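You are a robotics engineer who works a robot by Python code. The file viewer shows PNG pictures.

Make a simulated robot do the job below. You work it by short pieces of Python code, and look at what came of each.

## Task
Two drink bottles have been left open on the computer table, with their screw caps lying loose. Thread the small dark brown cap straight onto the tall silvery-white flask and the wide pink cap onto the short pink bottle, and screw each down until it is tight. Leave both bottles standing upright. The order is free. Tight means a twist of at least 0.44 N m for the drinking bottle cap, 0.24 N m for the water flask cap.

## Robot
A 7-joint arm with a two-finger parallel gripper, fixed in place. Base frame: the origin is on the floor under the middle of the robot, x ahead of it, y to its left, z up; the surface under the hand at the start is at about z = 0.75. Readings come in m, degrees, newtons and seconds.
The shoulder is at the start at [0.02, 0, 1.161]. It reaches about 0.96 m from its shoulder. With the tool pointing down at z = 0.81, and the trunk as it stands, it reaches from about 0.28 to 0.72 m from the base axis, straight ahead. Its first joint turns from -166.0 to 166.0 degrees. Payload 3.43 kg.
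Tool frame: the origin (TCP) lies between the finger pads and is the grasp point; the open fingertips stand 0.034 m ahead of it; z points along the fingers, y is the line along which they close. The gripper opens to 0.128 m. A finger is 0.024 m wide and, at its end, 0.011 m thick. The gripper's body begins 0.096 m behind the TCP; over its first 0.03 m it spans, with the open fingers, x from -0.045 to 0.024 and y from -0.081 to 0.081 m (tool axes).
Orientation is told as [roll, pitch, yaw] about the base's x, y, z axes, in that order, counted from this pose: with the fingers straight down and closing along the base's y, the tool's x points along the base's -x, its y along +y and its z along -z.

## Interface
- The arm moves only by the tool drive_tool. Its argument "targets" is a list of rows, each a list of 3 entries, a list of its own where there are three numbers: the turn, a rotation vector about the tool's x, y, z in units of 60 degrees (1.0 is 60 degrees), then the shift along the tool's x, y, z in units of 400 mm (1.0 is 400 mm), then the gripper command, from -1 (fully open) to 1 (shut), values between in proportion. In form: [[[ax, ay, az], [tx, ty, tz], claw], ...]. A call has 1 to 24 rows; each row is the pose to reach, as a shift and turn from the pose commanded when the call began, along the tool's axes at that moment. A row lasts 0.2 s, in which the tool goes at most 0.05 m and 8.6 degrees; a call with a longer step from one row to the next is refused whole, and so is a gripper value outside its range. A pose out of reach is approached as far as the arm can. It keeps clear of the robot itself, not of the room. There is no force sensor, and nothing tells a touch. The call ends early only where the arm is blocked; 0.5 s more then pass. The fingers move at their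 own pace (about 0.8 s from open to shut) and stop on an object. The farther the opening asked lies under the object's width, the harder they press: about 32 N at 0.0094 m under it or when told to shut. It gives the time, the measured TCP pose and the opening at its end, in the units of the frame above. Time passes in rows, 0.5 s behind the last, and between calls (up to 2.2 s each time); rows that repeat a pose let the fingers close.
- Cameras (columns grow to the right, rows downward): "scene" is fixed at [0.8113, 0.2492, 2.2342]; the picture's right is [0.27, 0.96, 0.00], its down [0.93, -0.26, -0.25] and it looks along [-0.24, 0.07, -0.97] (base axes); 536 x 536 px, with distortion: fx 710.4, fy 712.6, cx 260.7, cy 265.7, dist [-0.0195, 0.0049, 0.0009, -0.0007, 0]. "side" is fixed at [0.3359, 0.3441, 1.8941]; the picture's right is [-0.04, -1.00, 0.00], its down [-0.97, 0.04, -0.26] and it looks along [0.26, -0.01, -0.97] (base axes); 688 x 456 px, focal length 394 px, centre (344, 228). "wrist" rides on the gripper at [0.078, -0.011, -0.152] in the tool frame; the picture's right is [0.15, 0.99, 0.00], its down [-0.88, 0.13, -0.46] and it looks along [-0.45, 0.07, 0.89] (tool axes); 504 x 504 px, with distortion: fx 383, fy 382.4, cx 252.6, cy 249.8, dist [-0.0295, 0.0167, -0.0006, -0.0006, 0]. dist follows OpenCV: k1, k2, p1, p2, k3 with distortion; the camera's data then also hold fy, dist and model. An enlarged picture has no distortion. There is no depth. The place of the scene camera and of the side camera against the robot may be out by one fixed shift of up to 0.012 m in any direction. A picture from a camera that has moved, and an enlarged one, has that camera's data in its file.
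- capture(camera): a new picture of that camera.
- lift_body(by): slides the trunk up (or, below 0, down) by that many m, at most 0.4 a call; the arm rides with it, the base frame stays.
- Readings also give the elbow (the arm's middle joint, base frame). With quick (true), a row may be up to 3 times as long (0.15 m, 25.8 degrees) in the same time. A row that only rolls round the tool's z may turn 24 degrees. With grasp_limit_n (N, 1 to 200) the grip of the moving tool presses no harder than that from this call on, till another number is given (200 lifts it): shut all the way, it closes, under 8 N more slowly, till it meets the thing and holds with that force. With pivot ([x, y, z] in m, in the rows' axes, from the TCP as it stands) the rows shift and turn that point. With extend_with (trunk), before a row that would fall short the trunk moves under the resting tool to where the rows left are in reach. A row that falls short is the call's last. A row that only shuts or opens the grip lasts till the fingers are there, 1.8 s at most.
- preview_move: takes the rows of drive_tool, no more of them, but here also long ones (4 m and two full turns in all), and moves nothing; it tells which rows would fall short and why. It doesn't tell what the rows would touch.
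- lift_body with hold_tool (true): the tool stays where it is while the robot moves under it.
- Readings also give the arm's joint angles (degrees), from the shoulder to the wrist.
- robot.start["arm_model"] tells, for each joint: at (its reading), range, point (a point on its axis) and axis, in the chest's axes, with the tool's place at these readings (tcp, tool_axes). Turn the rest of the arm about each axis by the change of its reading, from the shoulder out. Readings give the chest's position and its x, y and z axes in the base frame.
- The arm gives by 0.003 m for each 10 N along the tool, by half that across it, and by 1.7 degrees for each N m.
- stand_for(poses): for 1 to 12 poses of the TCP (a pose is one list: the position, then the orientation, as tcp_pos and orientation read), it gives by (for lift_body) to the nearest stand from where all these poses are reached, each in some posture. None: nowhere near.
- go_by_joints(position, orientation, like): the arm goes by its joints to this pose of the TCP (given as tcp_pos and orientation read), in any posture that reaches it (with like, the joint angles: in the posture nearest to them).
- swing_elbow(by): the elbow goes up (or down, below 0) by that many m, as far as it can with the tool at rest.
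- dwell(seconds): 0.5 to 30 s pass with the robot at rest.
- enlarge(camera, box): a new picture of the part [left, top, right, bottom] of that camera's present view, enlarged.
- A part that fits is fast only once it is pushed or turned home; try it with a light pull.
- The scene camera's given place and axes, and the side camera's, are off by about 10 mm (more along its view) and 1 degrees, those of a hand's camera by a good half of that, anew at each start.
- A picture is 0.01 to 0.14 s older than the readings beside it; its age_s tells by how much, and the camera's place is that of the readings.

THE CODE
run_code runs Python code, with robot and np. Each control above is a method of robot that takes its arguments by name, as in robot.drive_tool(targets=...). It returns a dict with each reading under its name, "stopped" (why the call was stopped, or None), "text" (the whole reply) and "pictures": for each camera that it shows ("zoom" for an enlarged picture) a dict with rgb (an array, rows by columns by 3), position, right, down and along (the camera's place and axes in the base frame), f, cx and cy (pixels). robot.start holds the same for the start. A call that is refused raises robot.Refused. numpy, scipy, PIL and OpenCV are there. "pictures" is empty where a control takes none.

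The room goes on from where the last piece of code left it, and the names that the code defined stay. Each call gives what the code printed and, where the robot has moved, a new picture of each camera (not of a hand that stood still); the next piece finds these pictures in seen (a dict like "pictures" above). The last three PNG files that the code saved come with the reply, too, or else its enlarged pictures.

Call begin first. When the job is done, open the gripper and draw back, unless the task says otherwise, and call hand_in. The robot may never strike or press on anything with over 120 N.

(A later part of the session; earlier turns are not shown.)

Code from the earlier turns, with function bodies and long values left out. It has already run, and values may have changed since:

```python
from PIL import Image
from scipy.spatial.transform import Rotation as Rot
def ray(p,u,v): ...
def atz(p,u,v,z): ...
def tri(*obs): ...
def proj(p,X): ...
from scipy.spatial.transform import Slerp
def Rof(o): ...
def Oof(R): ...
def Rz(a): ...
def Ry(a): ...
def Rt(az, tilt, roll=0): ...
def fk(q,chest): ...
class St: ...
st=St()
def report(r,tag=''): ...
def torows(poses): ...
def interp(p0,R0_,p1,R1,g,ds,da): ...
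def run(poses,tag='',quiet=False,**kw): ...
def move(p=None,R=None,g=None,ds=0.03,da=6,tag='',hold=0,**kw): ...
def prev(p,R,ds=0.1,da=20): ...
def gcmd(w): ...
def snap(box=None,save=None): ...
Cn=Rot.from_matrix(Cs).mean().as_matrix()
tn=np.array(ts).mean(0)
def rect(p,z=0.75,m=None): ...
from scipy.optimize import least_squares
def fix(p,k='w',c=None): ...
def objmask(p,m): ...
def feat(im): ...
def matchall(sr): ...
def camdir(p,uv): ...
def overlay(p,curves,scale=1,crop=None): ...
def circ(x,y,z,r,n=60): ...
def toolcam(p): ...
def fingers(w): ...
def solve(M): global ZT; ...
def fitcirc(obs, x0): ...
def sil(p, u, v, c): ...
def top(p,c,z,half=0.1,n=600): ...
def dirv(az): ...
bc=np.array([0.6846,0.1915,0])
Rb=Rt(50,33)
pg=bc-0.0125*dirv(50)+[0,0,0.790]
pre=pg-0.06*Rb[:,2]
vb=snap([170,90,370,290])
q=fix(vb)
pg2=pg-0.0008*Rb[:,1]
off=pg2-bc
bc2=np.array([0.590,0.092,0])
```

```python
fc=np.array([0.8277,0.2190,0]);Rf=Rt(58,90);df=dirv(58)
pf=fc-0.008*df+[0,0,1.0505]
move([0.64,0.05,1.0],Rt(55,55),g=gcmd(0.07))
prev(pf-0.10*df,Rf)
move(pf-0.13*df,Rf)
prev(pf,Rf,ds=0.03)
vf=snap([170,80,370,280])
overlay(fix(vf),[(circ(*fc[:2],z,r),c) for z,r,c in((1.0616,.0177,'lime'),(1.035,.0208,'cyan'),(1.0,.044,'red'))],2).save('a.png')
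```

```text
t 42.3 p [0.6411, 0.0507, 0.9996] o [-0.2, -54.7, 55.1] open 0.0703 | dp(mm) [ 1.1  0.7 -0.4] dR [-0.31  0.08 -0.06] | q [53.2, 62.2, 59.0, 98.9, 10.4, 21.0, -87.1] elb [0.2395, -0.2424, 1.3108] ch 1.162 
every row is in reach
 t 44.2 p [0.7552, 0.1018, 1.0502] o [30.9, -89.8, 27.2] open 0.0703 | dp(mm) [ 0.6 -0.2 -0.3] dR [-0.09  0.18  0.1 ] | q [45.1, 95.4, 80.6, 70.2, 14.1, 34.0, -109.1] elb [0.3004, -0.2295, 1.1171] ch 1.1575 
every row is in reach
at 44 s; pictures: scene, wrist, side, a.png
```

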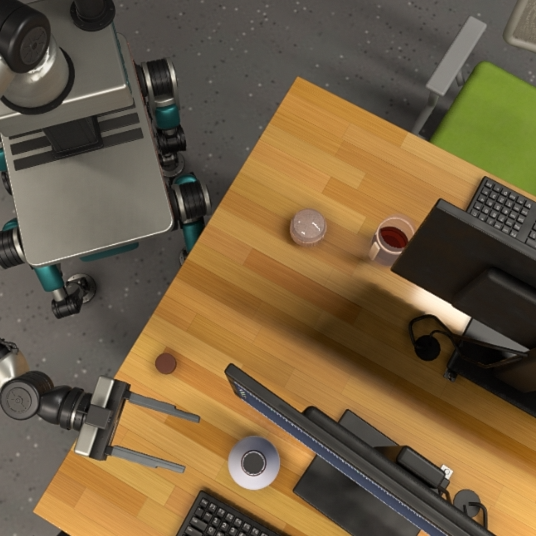

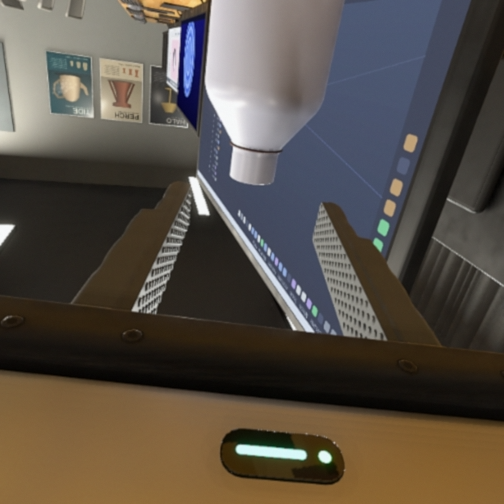

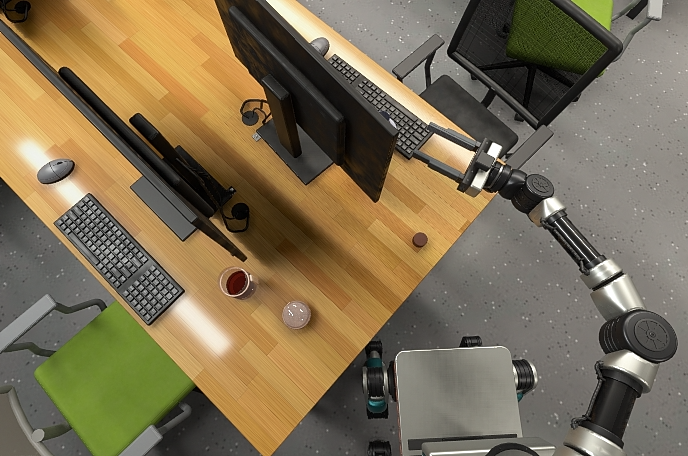

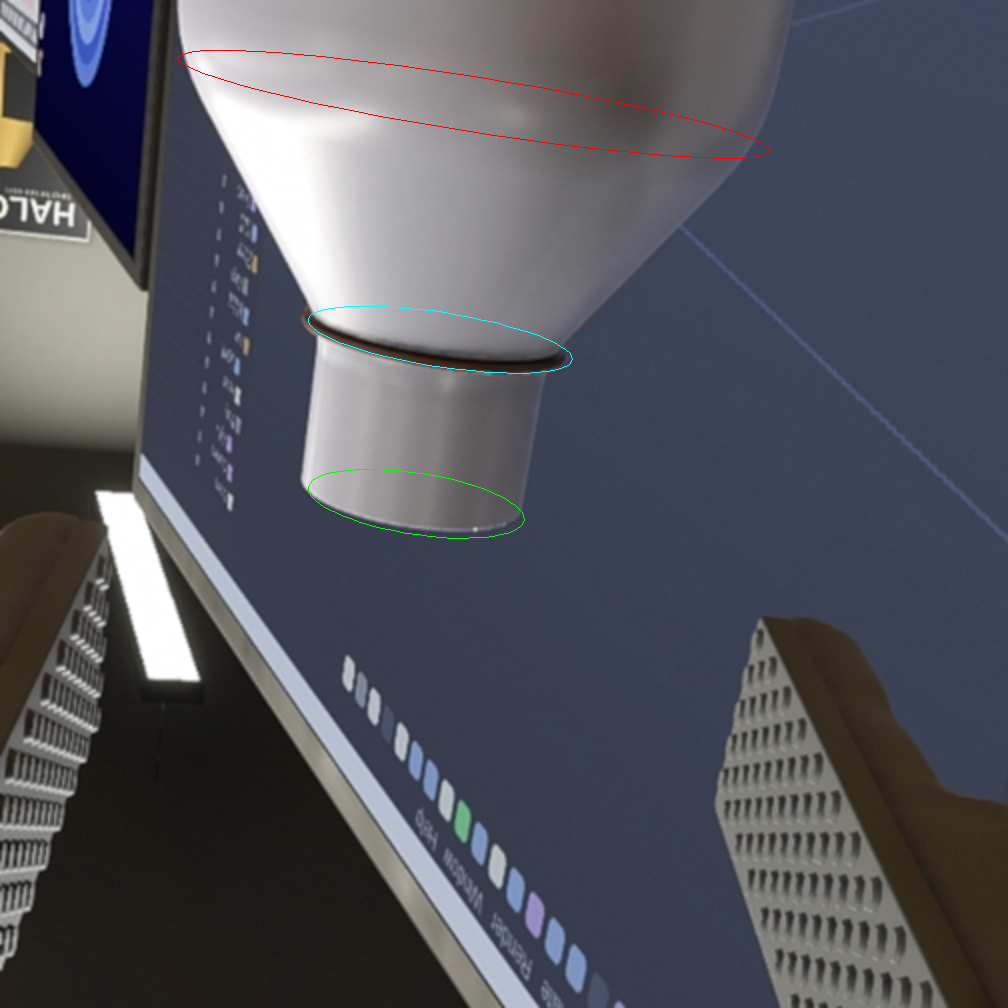

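```python
pf=fc-0.008*df+[0,0,1.0495]-0.001*Rf[:,1]
move(pf-0.06*df,Rf,ds=0.02)
move(pf,Rf,ds=0.012,hold=1)
vf2=snap([170,120,370,320],save='a.png')
r=robot.enlarge(camera='scene',box=[120,350,310,510]);Image.fromarray(r['pictures']['zoom']['rgb']).save('b.png')
```

```text
t 45.7 p [0.7905, 0.1604, 1.049] o [50.0, -89.9, 8.1] open 0.0703 | dp(mm) [-2.  -0.4 -0.5] dR [-0.01  0.1   0.1 ] | q [34.5, 96.3, 81.8, 60.3, 14.4, 33.2, -108.8] elb [0.3368, -0.1744, 1.1128] ch 1.1575 
 t 47.2 p [0.8247, 0.2135, 1.05] o [53.4, -89.9, 4.9] open 0.0703 | dp(mm) [0.4 1.8 0.5] dR [-0.01  0.1   0.3 ] | q [23.2, 96.5, 82.3, 46.8, 14.8, 35.4, -107.4] elb [0.3619, -0.1066, 1.114] ch 1.1575
at 47 s; pictures: scene, wrist, side, a.png, b.png
```

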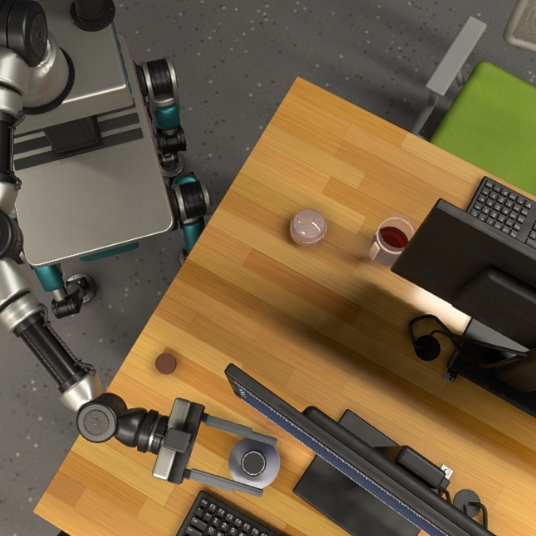

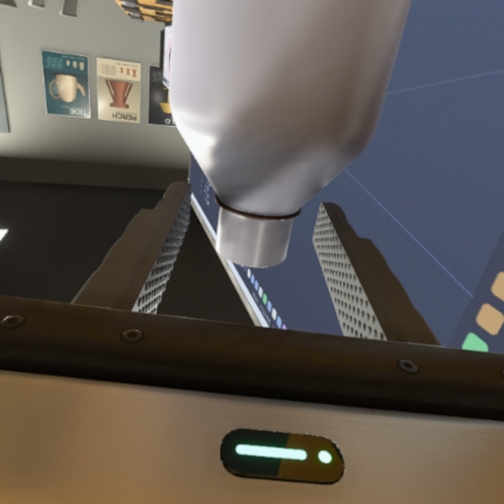

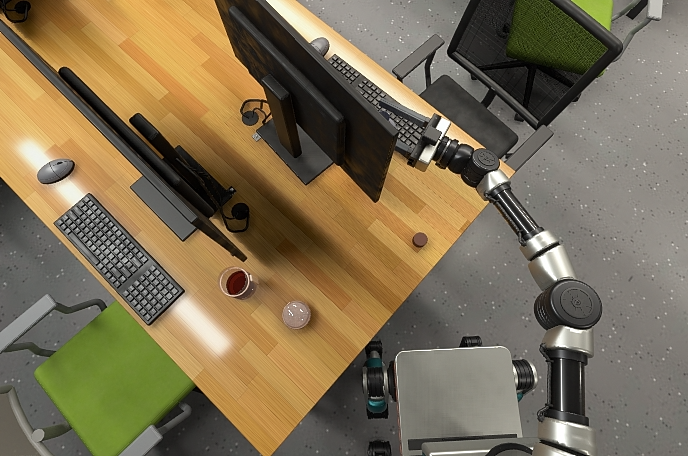

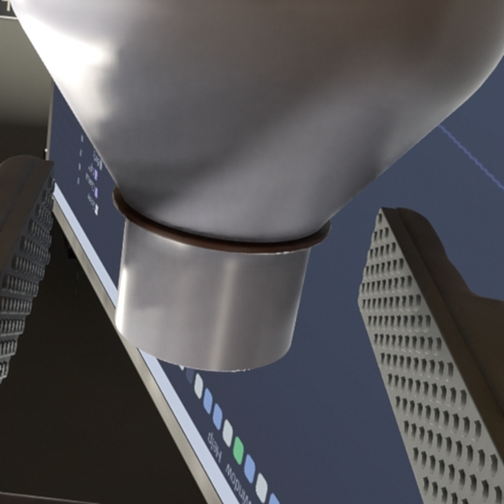

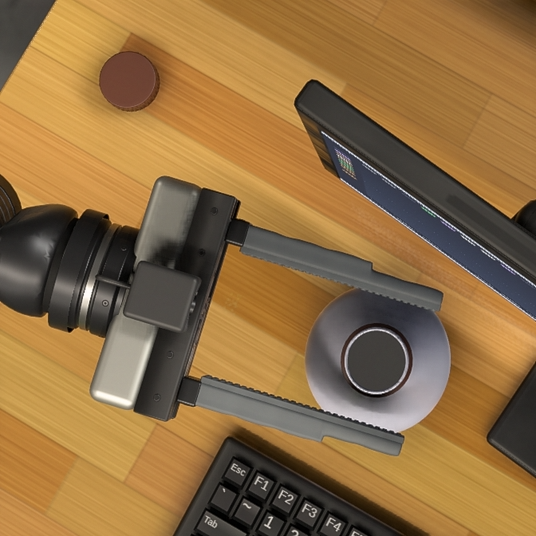

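```python
move(g=gcmd(0.045),tag='near')
move(g=1.0,tag='shut')
vf3=snap([170,120,370,320],save='a.png')
move(pf+[0,0,0.02],ds=0.005,hold=2)
vf4=snap([170,120,370,320],save='b.png')
```

```text
near t 47.8 p [0.8246, 0.2136, 1.05] o [60.0, -89.8, -1.7] open 0.0454 | dp(mm) [0.3 1.9 0.5] dR [0.01 0.2  0.3 ] | q [23.2, 96.5, 82.3, 46.9, 14.8, 35.3, -107.4] elb [0.3619, -0.1066, 1.114] ch 1.1575 
shut t 48.6 p [0.8249, 0.2134, 1.0501] o [57.6, -89.9, 0.5] open 0.035 | dp(mm) [0.6 1.7 0.6] dR [-0.   0.1  0.1] | q [23.1, 96.5, 82.3, 46.7, 14.8, 35.4, -107.4] elb [0.3619, -0.1066, 1.114] ch 1.1575 
 t 50.9 p [0.8226, 0.2137, 1.0698] o [33.4, -89.7, 24.6] open 0.0347 | dp(mm) [-1.7  2.   0.3] dR [-0.12  0.27 -0.  ] | q [24.2, 94.4, 82.0, 49.1, 15.0, 34.0, -105.7] elb [0.3614, -0.1161, 1.1245] ch 1.1576
at 51 s; pictures: scene, wrist, side, a.png, b.png
```

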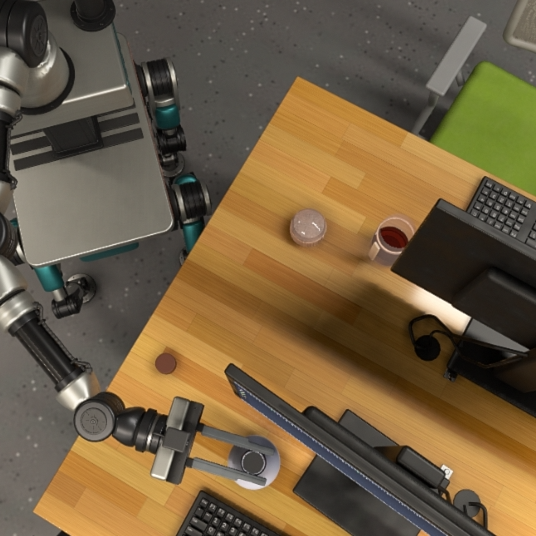

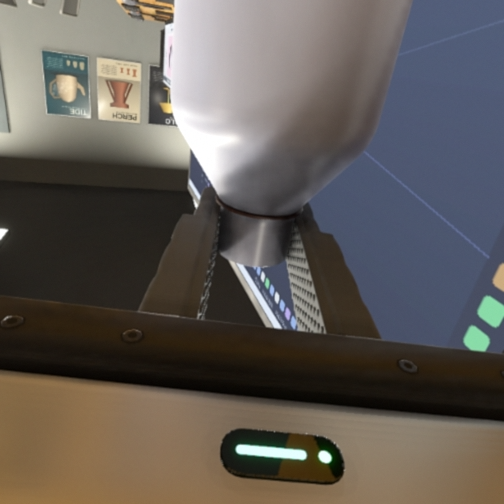

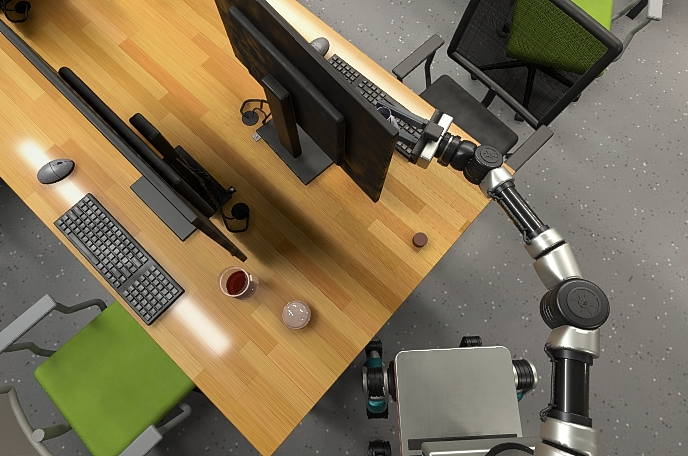

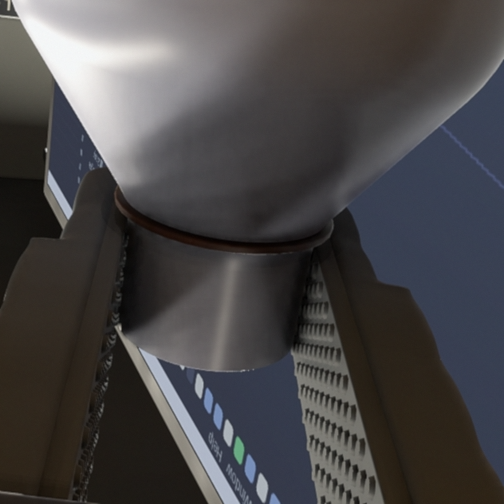

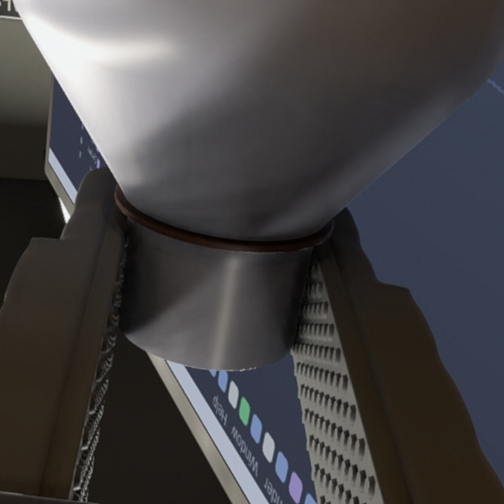

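```python
def smooth(p=None,R=None,g=None,v=0.08,w=20,tag='',hold=0,**kw):
    p=st.p if p is None else np.array(p,float);R=st.R if R is None else R;g=st.g if g is None else g
    ang=np.degrees(Rot.from_matrix(st.R.T@R).magnitude())
    n=max(2,int(np.ceil(max(np.linalg.norm(p-st.p)/v,ang/w)/0.2)))
    if n>24:
        n2=int(np.ceil(max(np.linalg.norm(p-st.p)/0.045,ang/8)*1.6))
        n=max(24,n2)
    sl=Slerp([0,1],Rot.from_matrix([st.R,R]));ps=[]
    for k in range(1,n+1):
        t=0.5-0.5*np.cos(np.pi*k/n);ps.append((st.p+(p-st.p)*t,sl(min(t,1)).as_matrix(),g))
    return run(ps+[ps[-1]]*hold,tag,**kw)
foff=pf-fc
fw=np.array([0.475,0.275,0])
smooth(pf+[0,0,0.05]-0.15*df,v=0.06)
prev(np.array([0.60,0.11,0.05])+foff,Rf)
smooth(np.array([0.60,0.11,0.05])+foff,v=0.06)
prev(fw+foff,Rf)
```

```text
t 53.8 p [0.7455, 0.0855, 1.0994] o [-124.3, -90.0, -177.6] open 0.0347 | dp(mm) [ 0.7  1.  -0.1] dR [ 0.  -0.   0.1] | q [48.7, 90.5, 81.7, 74.7, 14.6, 33.2, -105.3] elb [0.2853, -0.2459, 1.1512] ch 1.1576 
every row is in reach
 t 56.8 p [0.5972, 0.1037, 1.0999] o [-149.7, -90.0, -152.2] open 0.0347 | dp(mm) [0.6 1.  0.4] dR [-0.   0.   0.1] | q [68.7, 93.1, 83.4, 111.3, 13.1, 15.9, -109.2] elb [0.1851, -0.3212, 1.1353] ch 1.1576 
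every row is in reach
at 57 s; pictures: scene, wrist, side
```

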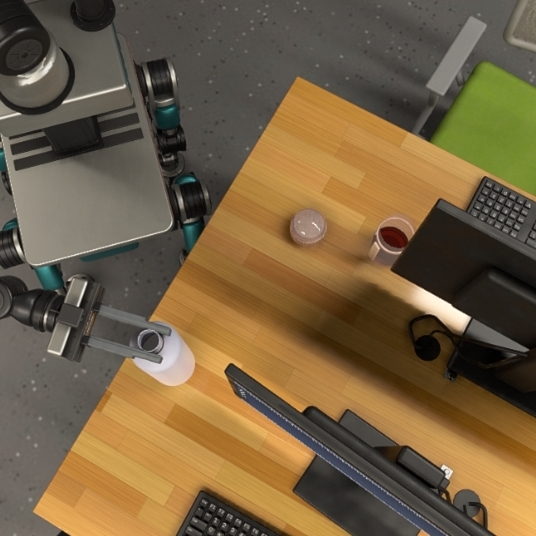

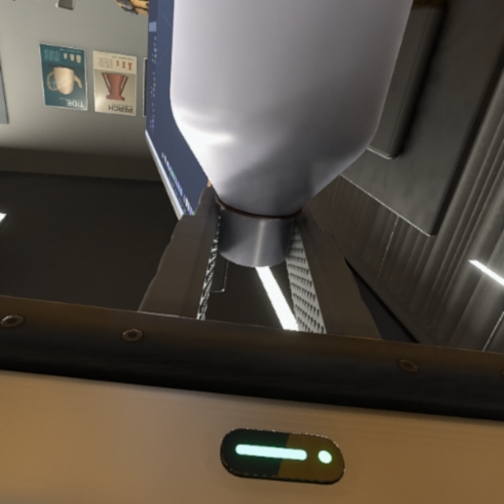

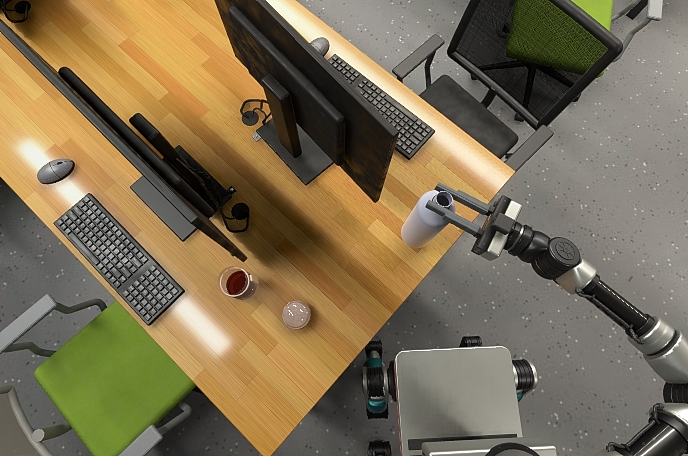

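```python
smooth(fw+foff+[0,0,0.05],v=0.07)
smooth(fw+foff+[0,0,0.006],v=0.03)
vf5=snap([170,120,370,320],save='a.png')
move(fw+foff+[0,0,-0.0005],ds=0.002,hold=2)
vf6=snap([170,120,370,320],save='b.png')
```

```text
t 60.1 p [0.4714, 0.2675, 1.0997] o [-163.4, -89.9, -138.4] open 0.0347 | dp(mm) [-0.2 -0.2  0.2] dR [ 0.07 -0.07  0.2 ] | q [59.1, 106.3, 85.2, 136.8, 8.2, -20.8, -114.4] elb [0.2286, -0.2791, 1.0522] ch 1.1592 
 t 62.0 p [0.4726, 0.2678, 1.0566] o [-152.2, -89.8, -149.6] open 0.0347 | dp(mm) [1.  0.1 1.1] dR [ 0.1  -0.17  0.2 ] | q [60.7, 111.6, 79.6, 134.9, 2.3, -18.3, -116.2] elb [0.2129, -0.2717, 1.0211] ch 1.1592 
 t 63.3 p [0.471, 0.2675, 1.0502] o [-139.8, -89.8, -162.0] open 0.0347 | dp(mm) [-0.6 -0.2  1.2] dR [ 0.06 -0.19  0.2 ] | q [60.9, 112.3, 78.8, 134.6, 1.5, -17.8, -116.4] elb [0.2111, -0.2724, 1.0153] ch 1.1593
at 63 s; pictures: scene, wrist, side, a.png, b.png
```

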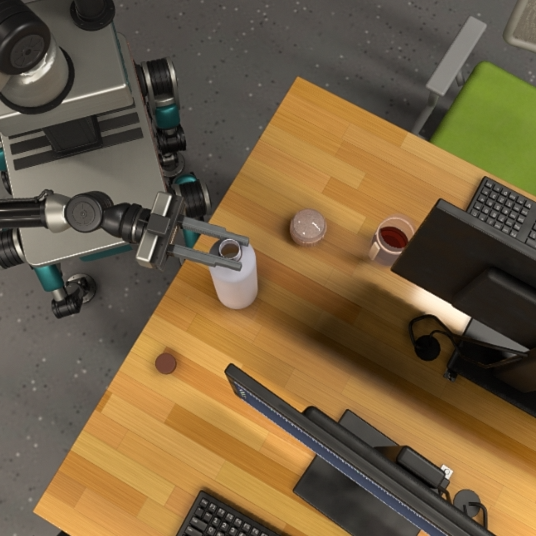

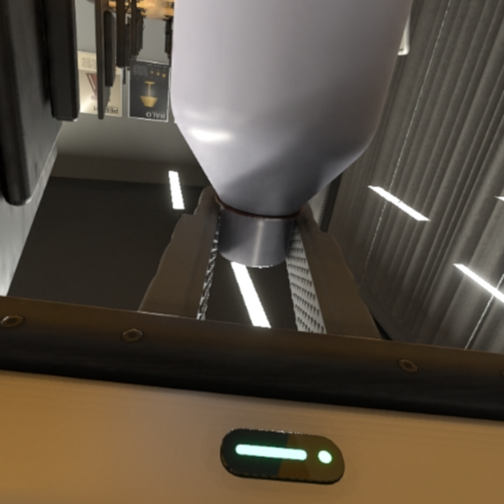

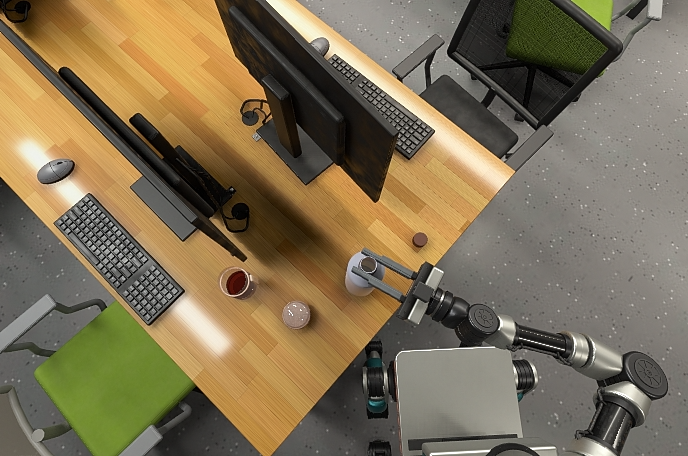

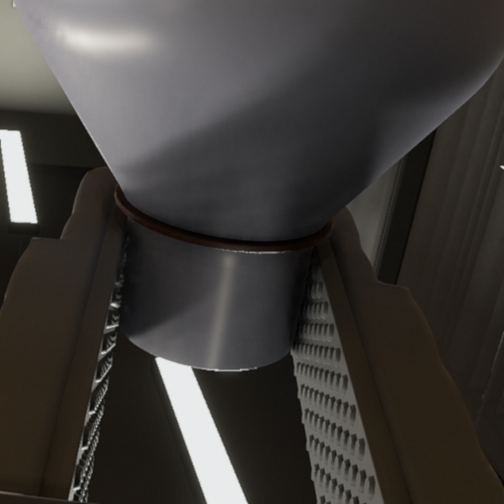

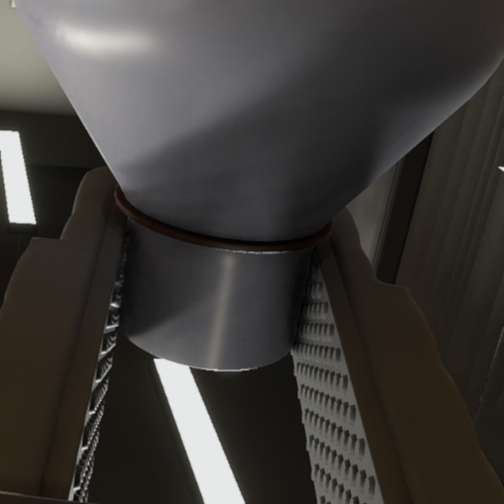

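```python
move(fw+foff+[0,0,-0.0013],ds=0.002,hold=1)
run([(st.p,st.R,gcmd(w)) for w in (0.03,0.036,0.042,0.05,0.07)],'open')
vf7=snap([170,120,370,320],save='a.png')
smooth(st.p+[0,0,0.004]-0.0*df,v=0.03)
smooth(st.p+[0,0,0.07],v=0.05)
vf8=snap([150,0,400,250],save='b.png')
```

```text
t 63.8 p [0.4711, 0.2674, 1.0502] o [-142.3, -89.7, -159.4] open 0.0346 | dp(mm) [-0.5 -0.3  2. ] dR [ 0.1  -0.28  0.3 ] | q [60.9, 112.3, 78.8, 134.5, 1.5, -17.8, -116.4] elb [0.2109, -0.2734, 1.0164] ch 1.1593 
open t 66.3 p [0.4707, 0.2683, 1.0499] o [131.8, -89.7, -73.5] open 0.0699 | dp(mm) [-0.9  0.6  1.7] dR [0.29 0.08 0.3 ] | q [61.1, 112.5, 78.6, 134.5, 1.4, -17.6, -116.2] elb [0.2096, -0.2706, 1.0175] ch 1.1592 
 t 67.2 p [0.4716, 0.2669, 1.0545] o [130.6, -89.7, -72.4] open 0.0699 | dp(mm) [-0.  -0.8  2.3] dR [0.29 0.09 0.2 ] | q [60.8, 111.9, 79.1, 134.5, 1.8, -17.7, -115.8] elb [0.2142, -0.2755, 1.0191] ch 1.1592 
 t 69.4 p [0.4712, 0.2656, 1.1228] o [127.7, -89.8, -69.6] open 0.0699 | dp(mm) [-0.4 -2.1  0.6] dR [0.19 0.07 0.1 ] | q [58.4, 101.9, 87.8, 137.3, 8.5, -21.5, -109.3] elb [0.2341, -0.2792, 1.0843] ch 1.1592
at 69 s; pictures: scene, wrist, side, a.png, b.png
```

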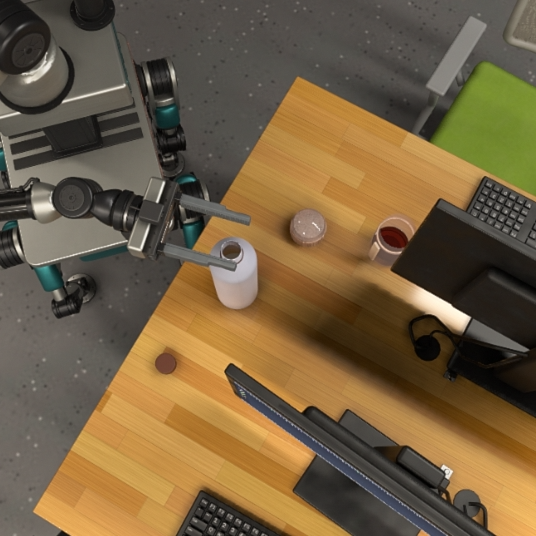

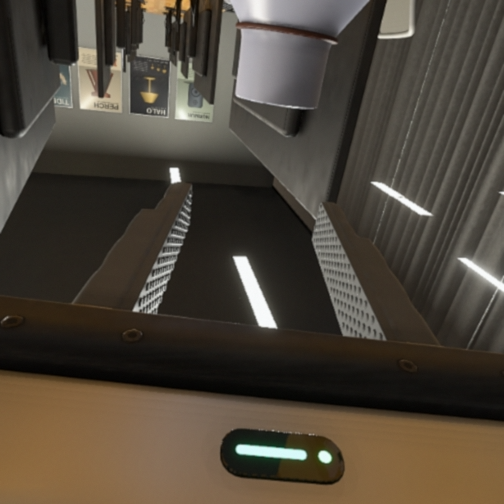

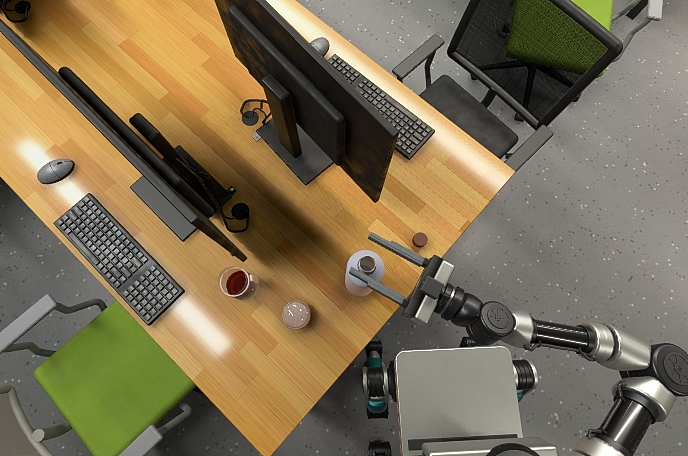

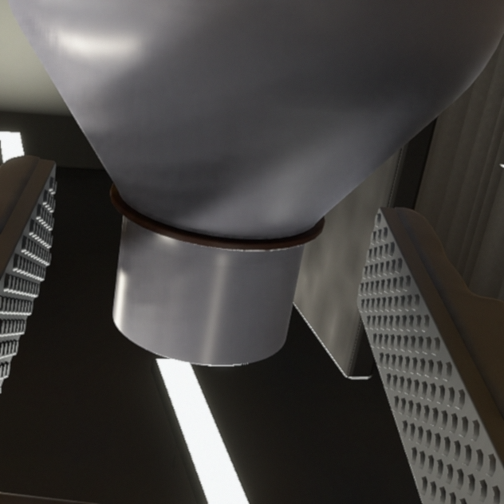

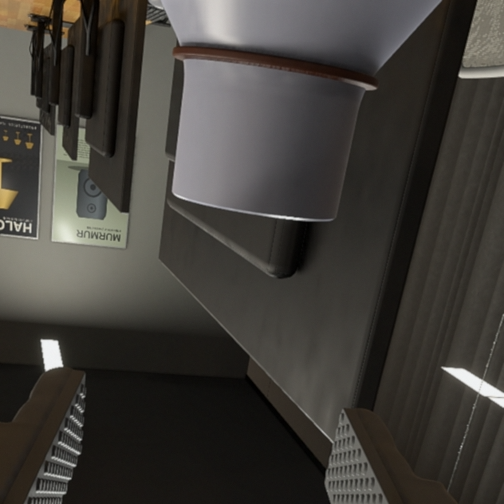

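```python
smooth([0.465,0.26,1.17],Rt(50,60),v=0.08,w=25)
prev([0.475,0.275,1.15],Rt(30,0))
smooth([0.475,0.275,1.15],Rt(30,0),v=0.08,w=25)
print(st.last['text'])
vm1=snap([190,110,330,250],save='a.png')
```

```text
t 71.4 p [0.4645, 0.261, 1.171] o [0.4, -60.2, 49.9] open 0.0699 | dp(mm) [-0.5  1.   1. ] dR [0.28 0.02 0.25] | q [59.8, 46.5, 98.3, 133.6, 63.4, -17.7, -106.3] elb [0.1801, -0.2041, 1.4134] ch 1.1624 
every row is in reach
 t 74.5 p [0.4748, 0.2759, 1.1487] o [0.1, 0.1, 30.0] open 0.0699 | dp(mm) [-0.2  0.9 -1.3] dR [ 0.04  0.14 -0.  ] | q [12.3, 46.2, 75.6, 82.0, 135.5, -85.3, -148.0] elb [0.2858, -0.0232, 1.4026] ch 1.1616 
time: 74.5
tcp_pos: [0.4748, 0.2759, 1.1487]
orientation: [0.1, 0.1, 30.0]
opening: 0.0699
joint angles: [12.3, 46.2, 75.6, 82.0, 135.5, -85.3, -148.0]
elbow: [0.2858, -0.0232, 1.4026]
joints allow a turn about the tool's z of: [340.0, -30.0]
trunk travel left (down, up): [-0.225, 0.099]
chest position: [-0.0008, -0.0011, 1.1616]
chest axes: [[1.0, 0.0, -0.0001], [0.0, 1.0, -0.0001], [0.0001, 0.0001, 1.0]]
at 74 s; pictures: scene, wrist, side, a.png
```

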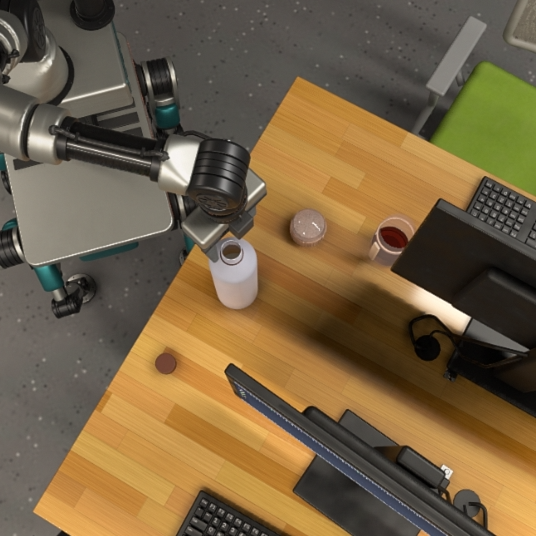

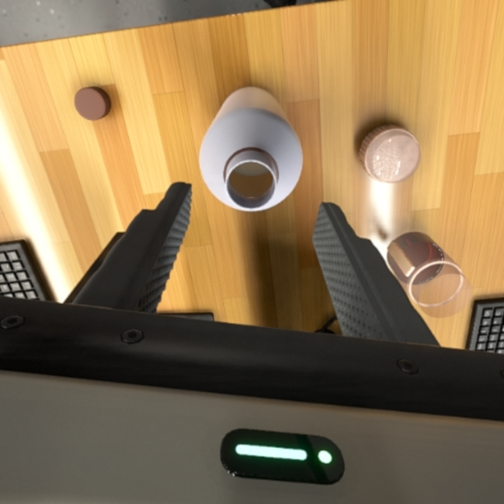

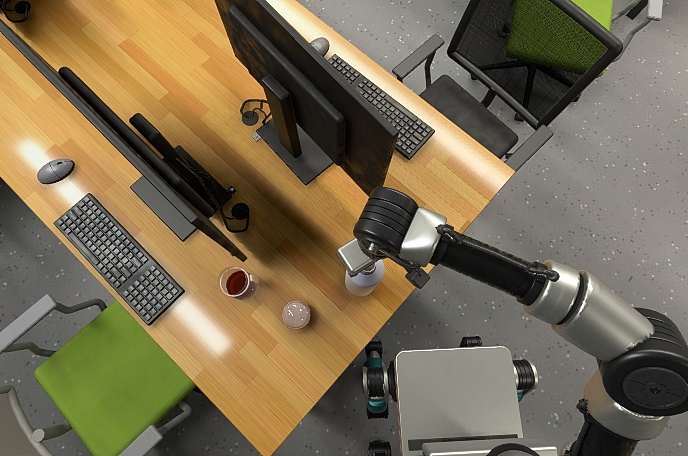

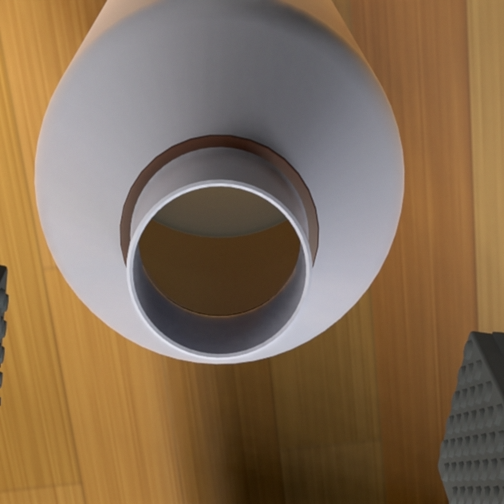

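```python
smooth([0.40,0.12,1.24],Rt(20,0),v=0.12)
r=robot.go_by_joints(position=[0.40,0.12,1.24],orientation=[0,0,20],like=[-17,5,0,95,0,80,0])
report(r);print(r['text'])
```

```text
t 76.7 p [0.3996, 0.1192, 1.2396] o [0.2, -0.1, 19.9] open 0.0699 | dp(mm) [-0.4 -0.8 -0.4] dR [ 0.22 -0.03 -0.1 ] | q [52.5, 38.9, 105.2, 98.7, 142.7, -92.4, -145.2] elb [0.1786, -0.1513, 1.4467] ch 1.1612 
Traceback (most recent call last):
  File "code24", line 3, in <module>
    r=robot.go_by_joints(position=[0.40,0.12,1.24],orientation=[0,0,20],like=[-17,5,0,95,0,80,0])
Refused: it found no way there; nothing moved
at 77 s; pictures: scene, wrist, side
```

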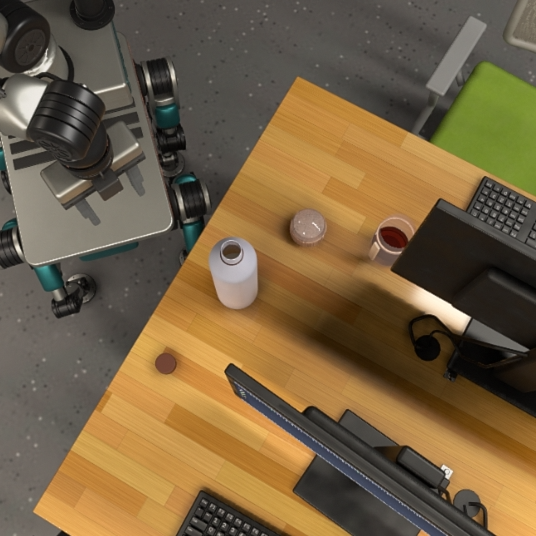

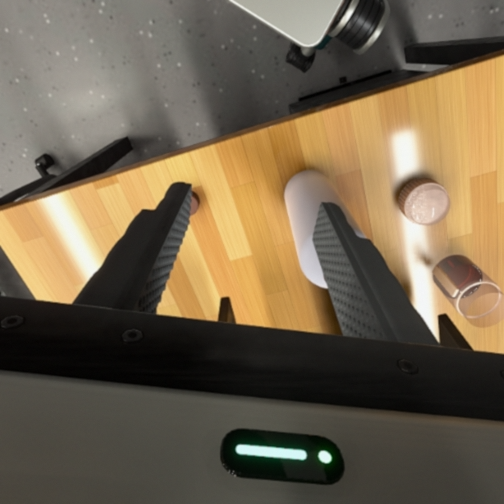

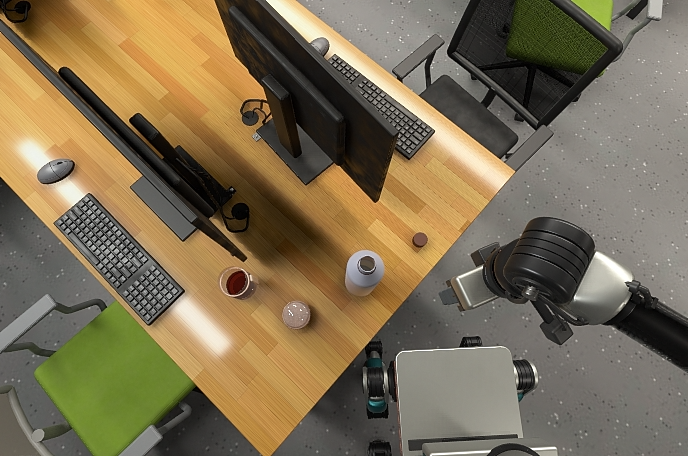

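```python
qa=np.array(st.last['joint angles']);ch=np.array(st.last['chest position'])
way=[qa,np.array([50,25,80,100,130,-45,-135.]),np.array([30,15,40,100,70,10,-70.]),np.array([5,10,10,100,15,45,-20.]),np.array([-8,12,0,97,0,71,-12.])]
for a_,b_ in zip(way[:-1],way[1:]):
    for t in (0.5,1):
        p,R,pts=fk(a_+(b_-a_)*t,ch);print(p,Oof(R),'elb',pts[3],'wr',pts[5])
```

```text
[0.5031 0.1271 1.2198] [  0.4034 -18.4659   8.7481] elb [ 0.1667 -0.1255  1.4675] wr [0.4248 0.1134 1.4579]
[0.5959 0.1069 1.2385] [  2.9056 -37.9317   1.8285] elb [ 0.1489 -0.0986  1.4848] wr [0.4422 0.0894 1.4362]
[0.6848 0.0946 1.2965] [ 17.1708 -61.8489 -11.8787] elb [ 0.1477 -0.0667  1.4933] wr [0.4626 0.0657 1.4096]
[0.6801 0.1207 1.3112] [ 30.6255 -63.435  -10.0232] elb [ 0.1357 -0.0404  1.5018] wr [0.4676 0.0284 1.4078]
[0.6288 0.1441 1.2592] [ 19.7812 -49.6722   9.4552] elb [ 0.1296 -0.019   1.5056] wr [0.465  0.0307 1.412 ]
[0.5618 0.0903 1.2046] [  7.8151 -27.7638  14.2426] elb [ 0.1179 -0.0028  1.5096] wr [0.4578 0.0287 1.4246]
[0.515  0.0827 1.1823] [  4.4764 -13.998   18.4714] elb [0.1241 0.0054 1.5077] wr [0.4637 0.0449 1.425 ]
[0.4686 0.0625 1.1749] [-0.0033  0.0035 19.9988] elb [0.1293 0.0148 1.5058] wr [0.4685 0.0625 1.4259]
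at 77 s; pictures: none, as the robot has not moved
```

```python
def goj(q):
    ch=np.array(st.last['chest position']);p,R,_=fk(q,ch)
    r=robot.go_by_joints(position=p.tolist(),orientation=Oof(R).tolist(),like=list(map(float,q)))
    st.p,st.R=p,R;report(r);return r
for q in [[68,25,80,100,130,-45,-135.],[52,15,40,100,70,10,-70.],[25,10,10,100,15,45,-20.],[0,12,0,97,0,71,-20.]]:
    goj(np.array(q))
```

```text
t 78.6 p [0.6029, -0.0761, 1.2377] o [3.0, -37.7, -16.2] open 0.0699 | dp(mm) [ 2.   0.1 -0.8] dR [0.14 0.2  0.03] | q [68.7, 27.2, 82.3, 99.6, 127.7, -46.9, -134.0] elb [0.1166, -0.1429, 1.4777] ch 1.1611 
 t 80.8 p [0.6767, -0.1356, 1.3109] o [30.2, -63.5, -31.6] open 0.0699 | dp(mm) [ 0.4 -0.5 -0.2] dR [-0.2   0.04  0.04] | q [50.8, 14.6, 38.2, 100.0, 70.8, 10.7, -70.6] elb [0.1125, -0.0733, 1.5] ch 1.1611 
 t 82.8 p [0.5593, -0.099, 1.2041] o [8.1, -27.9, -5.8] open 0.0699 | dp(mm) [ 0.3  1.3 -0.4] dR [ 0.24 -0.16  0.09] | q [26.2, 9.8, 11.1, 100.3, 15.2, 44.9, -20.2] elb [0.109, -0.0348, 1.5111] ch 1.1615 
 t 84.5 p [0.4723, -0.0004, 1.1755] o [0.1, -0.2, 19.9] open 0.0699 | dp(mm) [ 0.4 -0.2  0.3] dR [ 0.17 -0.16 -0.1 ] | q [0.3, 11.7, 0.3, 97.3, 0.0, 70.9, -20.1] elb [0.1237, -0.0008, 1.5049] ch 1.1613
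at 85 s; pictures: scene, wrist, side
```

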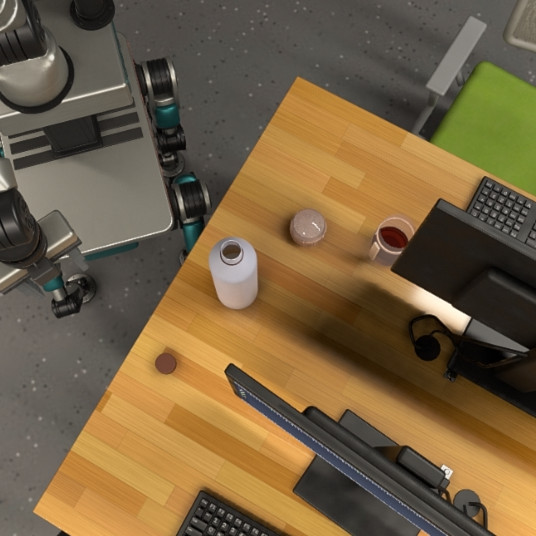

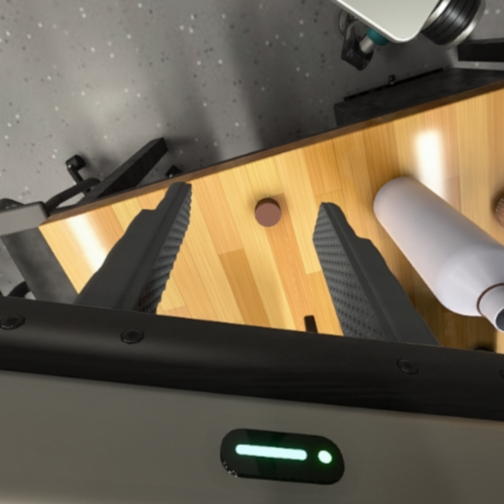

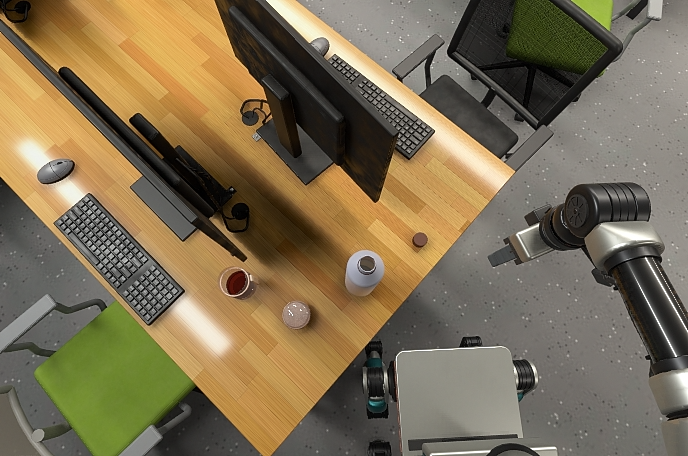

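```python
def yawto(y,w=40,**kw):
    # pure turn about the vertical through the TCP from st.yaw to y
    n=max(1,int(np.ceil(abs(y-st.yaw)/(w*0.2))));ps=[]
    for k in range(1,n+1): ps.append((st.p,Rt(st.yaw+(y-st.yaw)*k/n,0),st.g))
    for i in range(0,n,max(1,int(160/(w*0.2)))):
        r=run(ps[i:i+max(1,int(160/(w*0.2)))],quiet=True,**kw)
    st.yaw=y;report(r,'yaw %g'%y);return r
smooth([0.475,0.275,1.17],Rt(30,0),v=0.12);smooth([0.475,0.275,1.125],v=0.06);st.yaw=30
vms=[]
for y in (-60,30,120,185):
    yawto(y);vms.append(snap([190,120,330,260]))
Image.fromarray(np.hstack([v['rgb'] for v in vms])).save('a.png')
```

```text
t 87.6 p [0.4739, 0.2748, 1.1695] o [0.1, -0.2, 30.0] open 0.0699 | dp(mm) [-1.1 -0.2 -0.5] dR [ 0.19 -0.12  0.  ] | q [-23.0, 24.8, 11.6, 80.0, -4.9, 75.5, 4.6] elb [0.1874, 0.0778, 1.4717] ch 1.1613 
 t 88.9 p [0.475, 0.2736, 1.1264] o [0.0, 0.0, 30.0] open 0.0699 | dp(mm) [ 0.  -1.4  1.4] dR [0. 0. 0.] | q [-23.0, 26.6, 11.3, 84.7, -5.4, 69.3, 5.1] elb [0.1944, 0.0846, 1.4666] ch 1.1613 
yaw -60 t 91.9 p [0.476, 0.2759, 1.1258] o [0.0, 0.0, -59.7] open 0.0699 | dp(mm) [1.  0.9 0.8] dR [0.  0.  0.3] | q [-35.1, 26.5, -5.6, 84.4, 2.7, 69.3, 89.0] elb [0.1812, 0.1075, 1.4647] ch 1.1613 
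yaw 30 t 94.9 p [0.4749, 0.2753, 1.1249] o [0.1, -0.1, 30.0] open 0.0699 | dp(mm) [-0.1  0.3 -0.1] dR [ 0.14 -0.04  0.  ] | q [-23.0, 26.7, 11.4, 84.7, -5.4, 69.1, 5.3] elb [0.1965, 0.0808, 1.4681] ch 1.1613 
yaw 120 t 97.9 p [0.4749, 0.2749, 1.1251] o [0.0, 0.0, 120.0] open 0.0699 | dp(mm) [-0.1 -0.1  0.1] dR [0. 0. 0.] | q [-10.8, 28.8, 28.9, 84.6, -14.2, 70.4, -78.4] elb [0.2131, 0.0543, 1.4596] ch 1.1613 
yaw 185 t 100.4 p [0.4751, 0.2754, 1.1251] o [0.3, 0.0, -175.0] open 0.0699 | dp(mm) [0.1 0.4 0.1] dR [-0.3  -0.03  0.  ] | q [-2.5, 32.0, 42.2, 84.4, -22.1, 72.2, -137.8] elb [0.2338, 0.0348, 1.4509] ch 1.1613
at 100 s; pictures: scene, wrist, side
```

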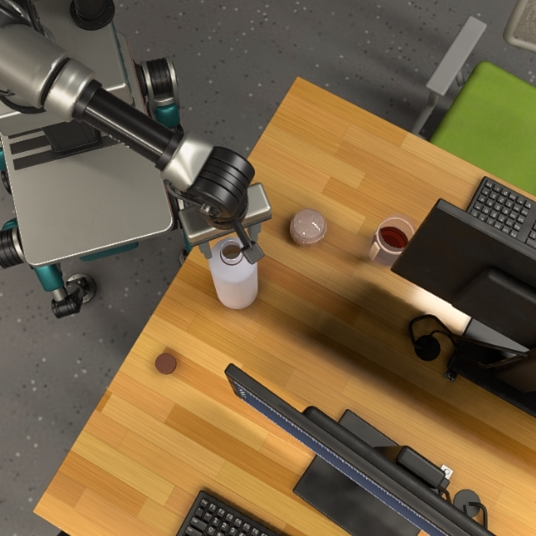

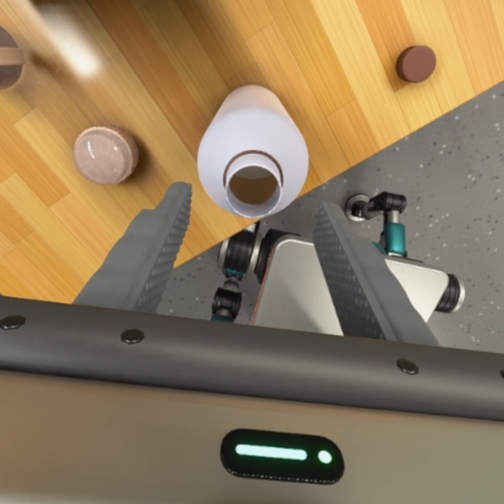

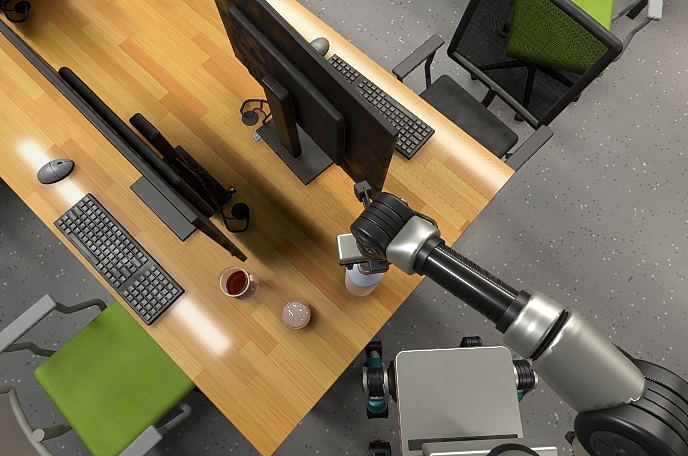

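```python
from scipy.ndimage import map_coordinates,gaussian_filter
def edgefit(p,x0,free=(0,1),mode='ridge',sr=(14,6,3),arc=None,chan=None,n=120):
    g=p['rgb'].astype(float);g=gaussian_filter(g.mean(2) if chan is None else g@np.array(chan),0.8)
    x=np.array(x0,float)
    for s_ in sr:
        t=np.linspace(0,2*np.pi,n,endpoint=False) if arc is None else np.radians(np.concatenate([np.linspace(a,b,n//len(arc)) for a,b in arc]))
        def P(x,dr=0): return proj(p,np.stack([x[0]+(x[3]+dr)*np.cos(t),x[1]+(x[3]+dr)*np.sin(t),x[2]+0*t],1))
        uv=P(x);tg=np.stack([x[0]+x[3]*np.cos(t+.01),x[1]+x[3]*np.sin(t+.01),x[2]+0*t],1);tg=proj(p,tg)-uv
        nr=np.stack([tg[:,1],-tg[:,0]],1);nr/=np.linalg.norm(nr,axis=1)[:,None];nr*=np.sign(((P(x,1e-4)-uv)*nr).sum(1))[:,None]
        ks=np.arange(-s_,s_+.01,.25);S=uv[:,None]+ks[None,:,None]*nr[:,None]
        f=lambda o:map_coordinates(g,[(S+o*nr[:,None])[...,1],(S+o*nr[:,None])[...,0]],order=1,mode='nearest')
        sc={'ridge':lambda:np.minimum(f(0)-f(-3.5),f(0)-f(3.5)),'out_bright':lambda:f(1)-f(-1),'out_dark':lambda:f(-1)-f(1),'abs':lambda:abs(f(1)-f(-1))}[mode]()
        E=uv+ks[sc.argmax(1)][:,None]*nr
        def res(y):
            z=x.copy();z[list(free)]=y;return ((P(z)-E)*nr).sum(1)
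        r=least_squares(res,x[list(free)],loss='cauchy',x_scale=1e-3);x[list(free)]=r.x
    return x,float(np.median(abs(r.fun)))
def tcam(p,pc,Rc):
    # camera placed by the commanded tool pose instead of the noisy reading
    q=dict(p);q['position']=pc+Rc@tn;q['right'],q['down'],q['along']=(Rc@Cn).T;return fix(q)
ims=[];rows=[]
for v,y in zip(vms,(-60,30,120,185)):
    q=tcam(v,np.array([.475,.275,1.125]),Rt(y,0))
    x,e=edgefit(q,[.475,.275,1.061,.0175],free=(0,1,3));x2,e2=edgefit(fix(v),[.475,.275,1.061,.0175],free=(0,1,3))
    print(y,x*1000,e,x2*1000);rows.append((y,x))
    ims.append(np.array(overlay(q,[(circ(*x),'red')])))
A=np.vstack([np.hstack([np.eye(2),Rt(y,0)[:2,:2]]) for y,x in rows]);b_=np.concatenate([x[:2] for y,x in rows])
sol=np.linalg.lstsq(A,b_,rcond=None)[0];print(sol*1000,(A@sol-b_)*1000)
Image.fromarray(np.vstack([np.hstack(ims[:2]),np.hstack(ims[2:])])).save('a.png')
```

```text
-60 [ 476.9417  276.2084 1061.       17.4358] 0.25621980181310905 [ 476.4669  276.8415 1061.       17.4601]
30 [ 476.6612  275.9687 1061.       17.3383] 0.5119181759959515 [ 475.4302  276.1349 1061.       17.3909]
120 [ 476.6646  275.7095 1061.       17.4308] 0.25373497849232396 [ 476.4031  274.8676 1061.       17.5182]
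185 [ 476.91    275.0534 1061.       17.3586] 0.24575845790559186 [ 476.9068  276.0807 1061.       17.4417]
[476.8293 275.756    0.088    0.3662] [ 0.1607 -0.1931 -0.0912  0.0604 -0.1084 -0.2128  0.0389  0.3455]
at 100 s; pictures: a.png
```

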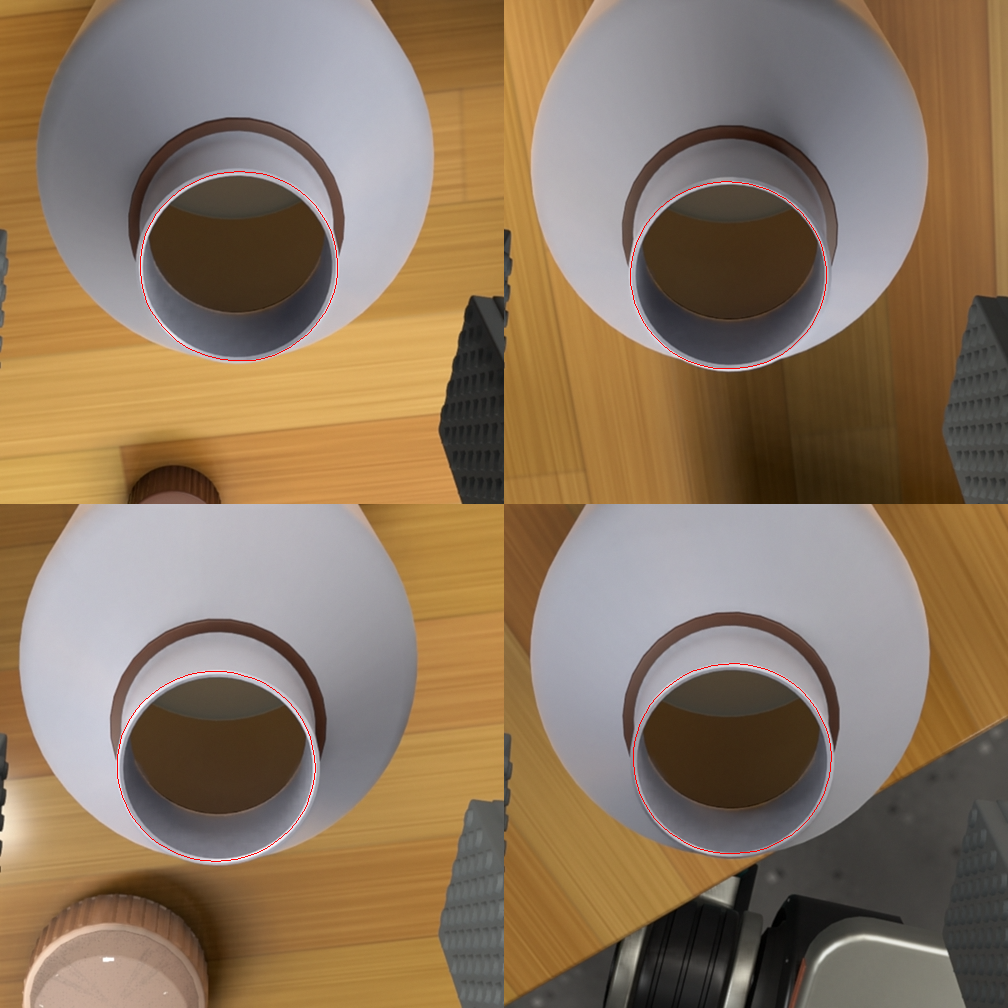

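```python
fm=np.array([0.4768,0.2758])
yawto(20,w=40)
smooth([0.57,0.08,1.13],v=0.12)
smooth([0.590,0.092,0.83],v=0.12,hold=1)
vb3=snap([190,120,330,260])
q=tcam(vb3,st.p,st.R)
x,e=edgefit(q,[.590,.092,.7755,.0205],free=(0,1,3),mode='abs',sr=(20,6,3),arc=[(-60,100)]);print(x,e)
overlay(q,[(circ(*x),'red'),(circ(x[0],x[1],.751,x[3]),'lime')],2).save('a.png')
```

```text
yaw 20 t 105.7 p [0.4747, 0.2749, 1.1259] o [0.1, -0.2, 20.1] open 0.0699 | dp(mm) [-0.3 -0.1  0.9] dR [ 0.16 -0.15  0.1 ] | q [-24.5, 26.3, 9.3, 84.9, -4.4, 68.9, 14.3] elb [0.1929, 0.0872, 1.47] ch 1.1613 
 t 108.2 p [0.5713, 0.0807, 1.1298] o [0.2, -0.2, 20.1] open 0.0699 | dp(mm) [ 1.3  0.7 -0.2] dR [ 0.26 -0.12  0.1 ] | q [-5.0, 30.2, 4.9, 77.8, -2.5, 71.9, -10.1] elb [0.2335, 0.0233, 1.4546] ch 1.1613 
 t 111.4 p [0.5885, 0.0924, 0.8288] o [0.0, 0.2, 20.1] open 0.0699 | dp(mm) [-1.5  0.4 -1.2] dR [-0.07  0.19  0.1 ] | q [-7.0, 57.6, 3.5, 82.3, -4.5, 40.3, -7.9] elb [0.3373, 0.0402, 1.3237] ch 1.1613 
[0.5922 0.0916 0.7755 0.0208] 0.026453084919270578
at 111 s; pictures: scene, wrist, side, a.png
```

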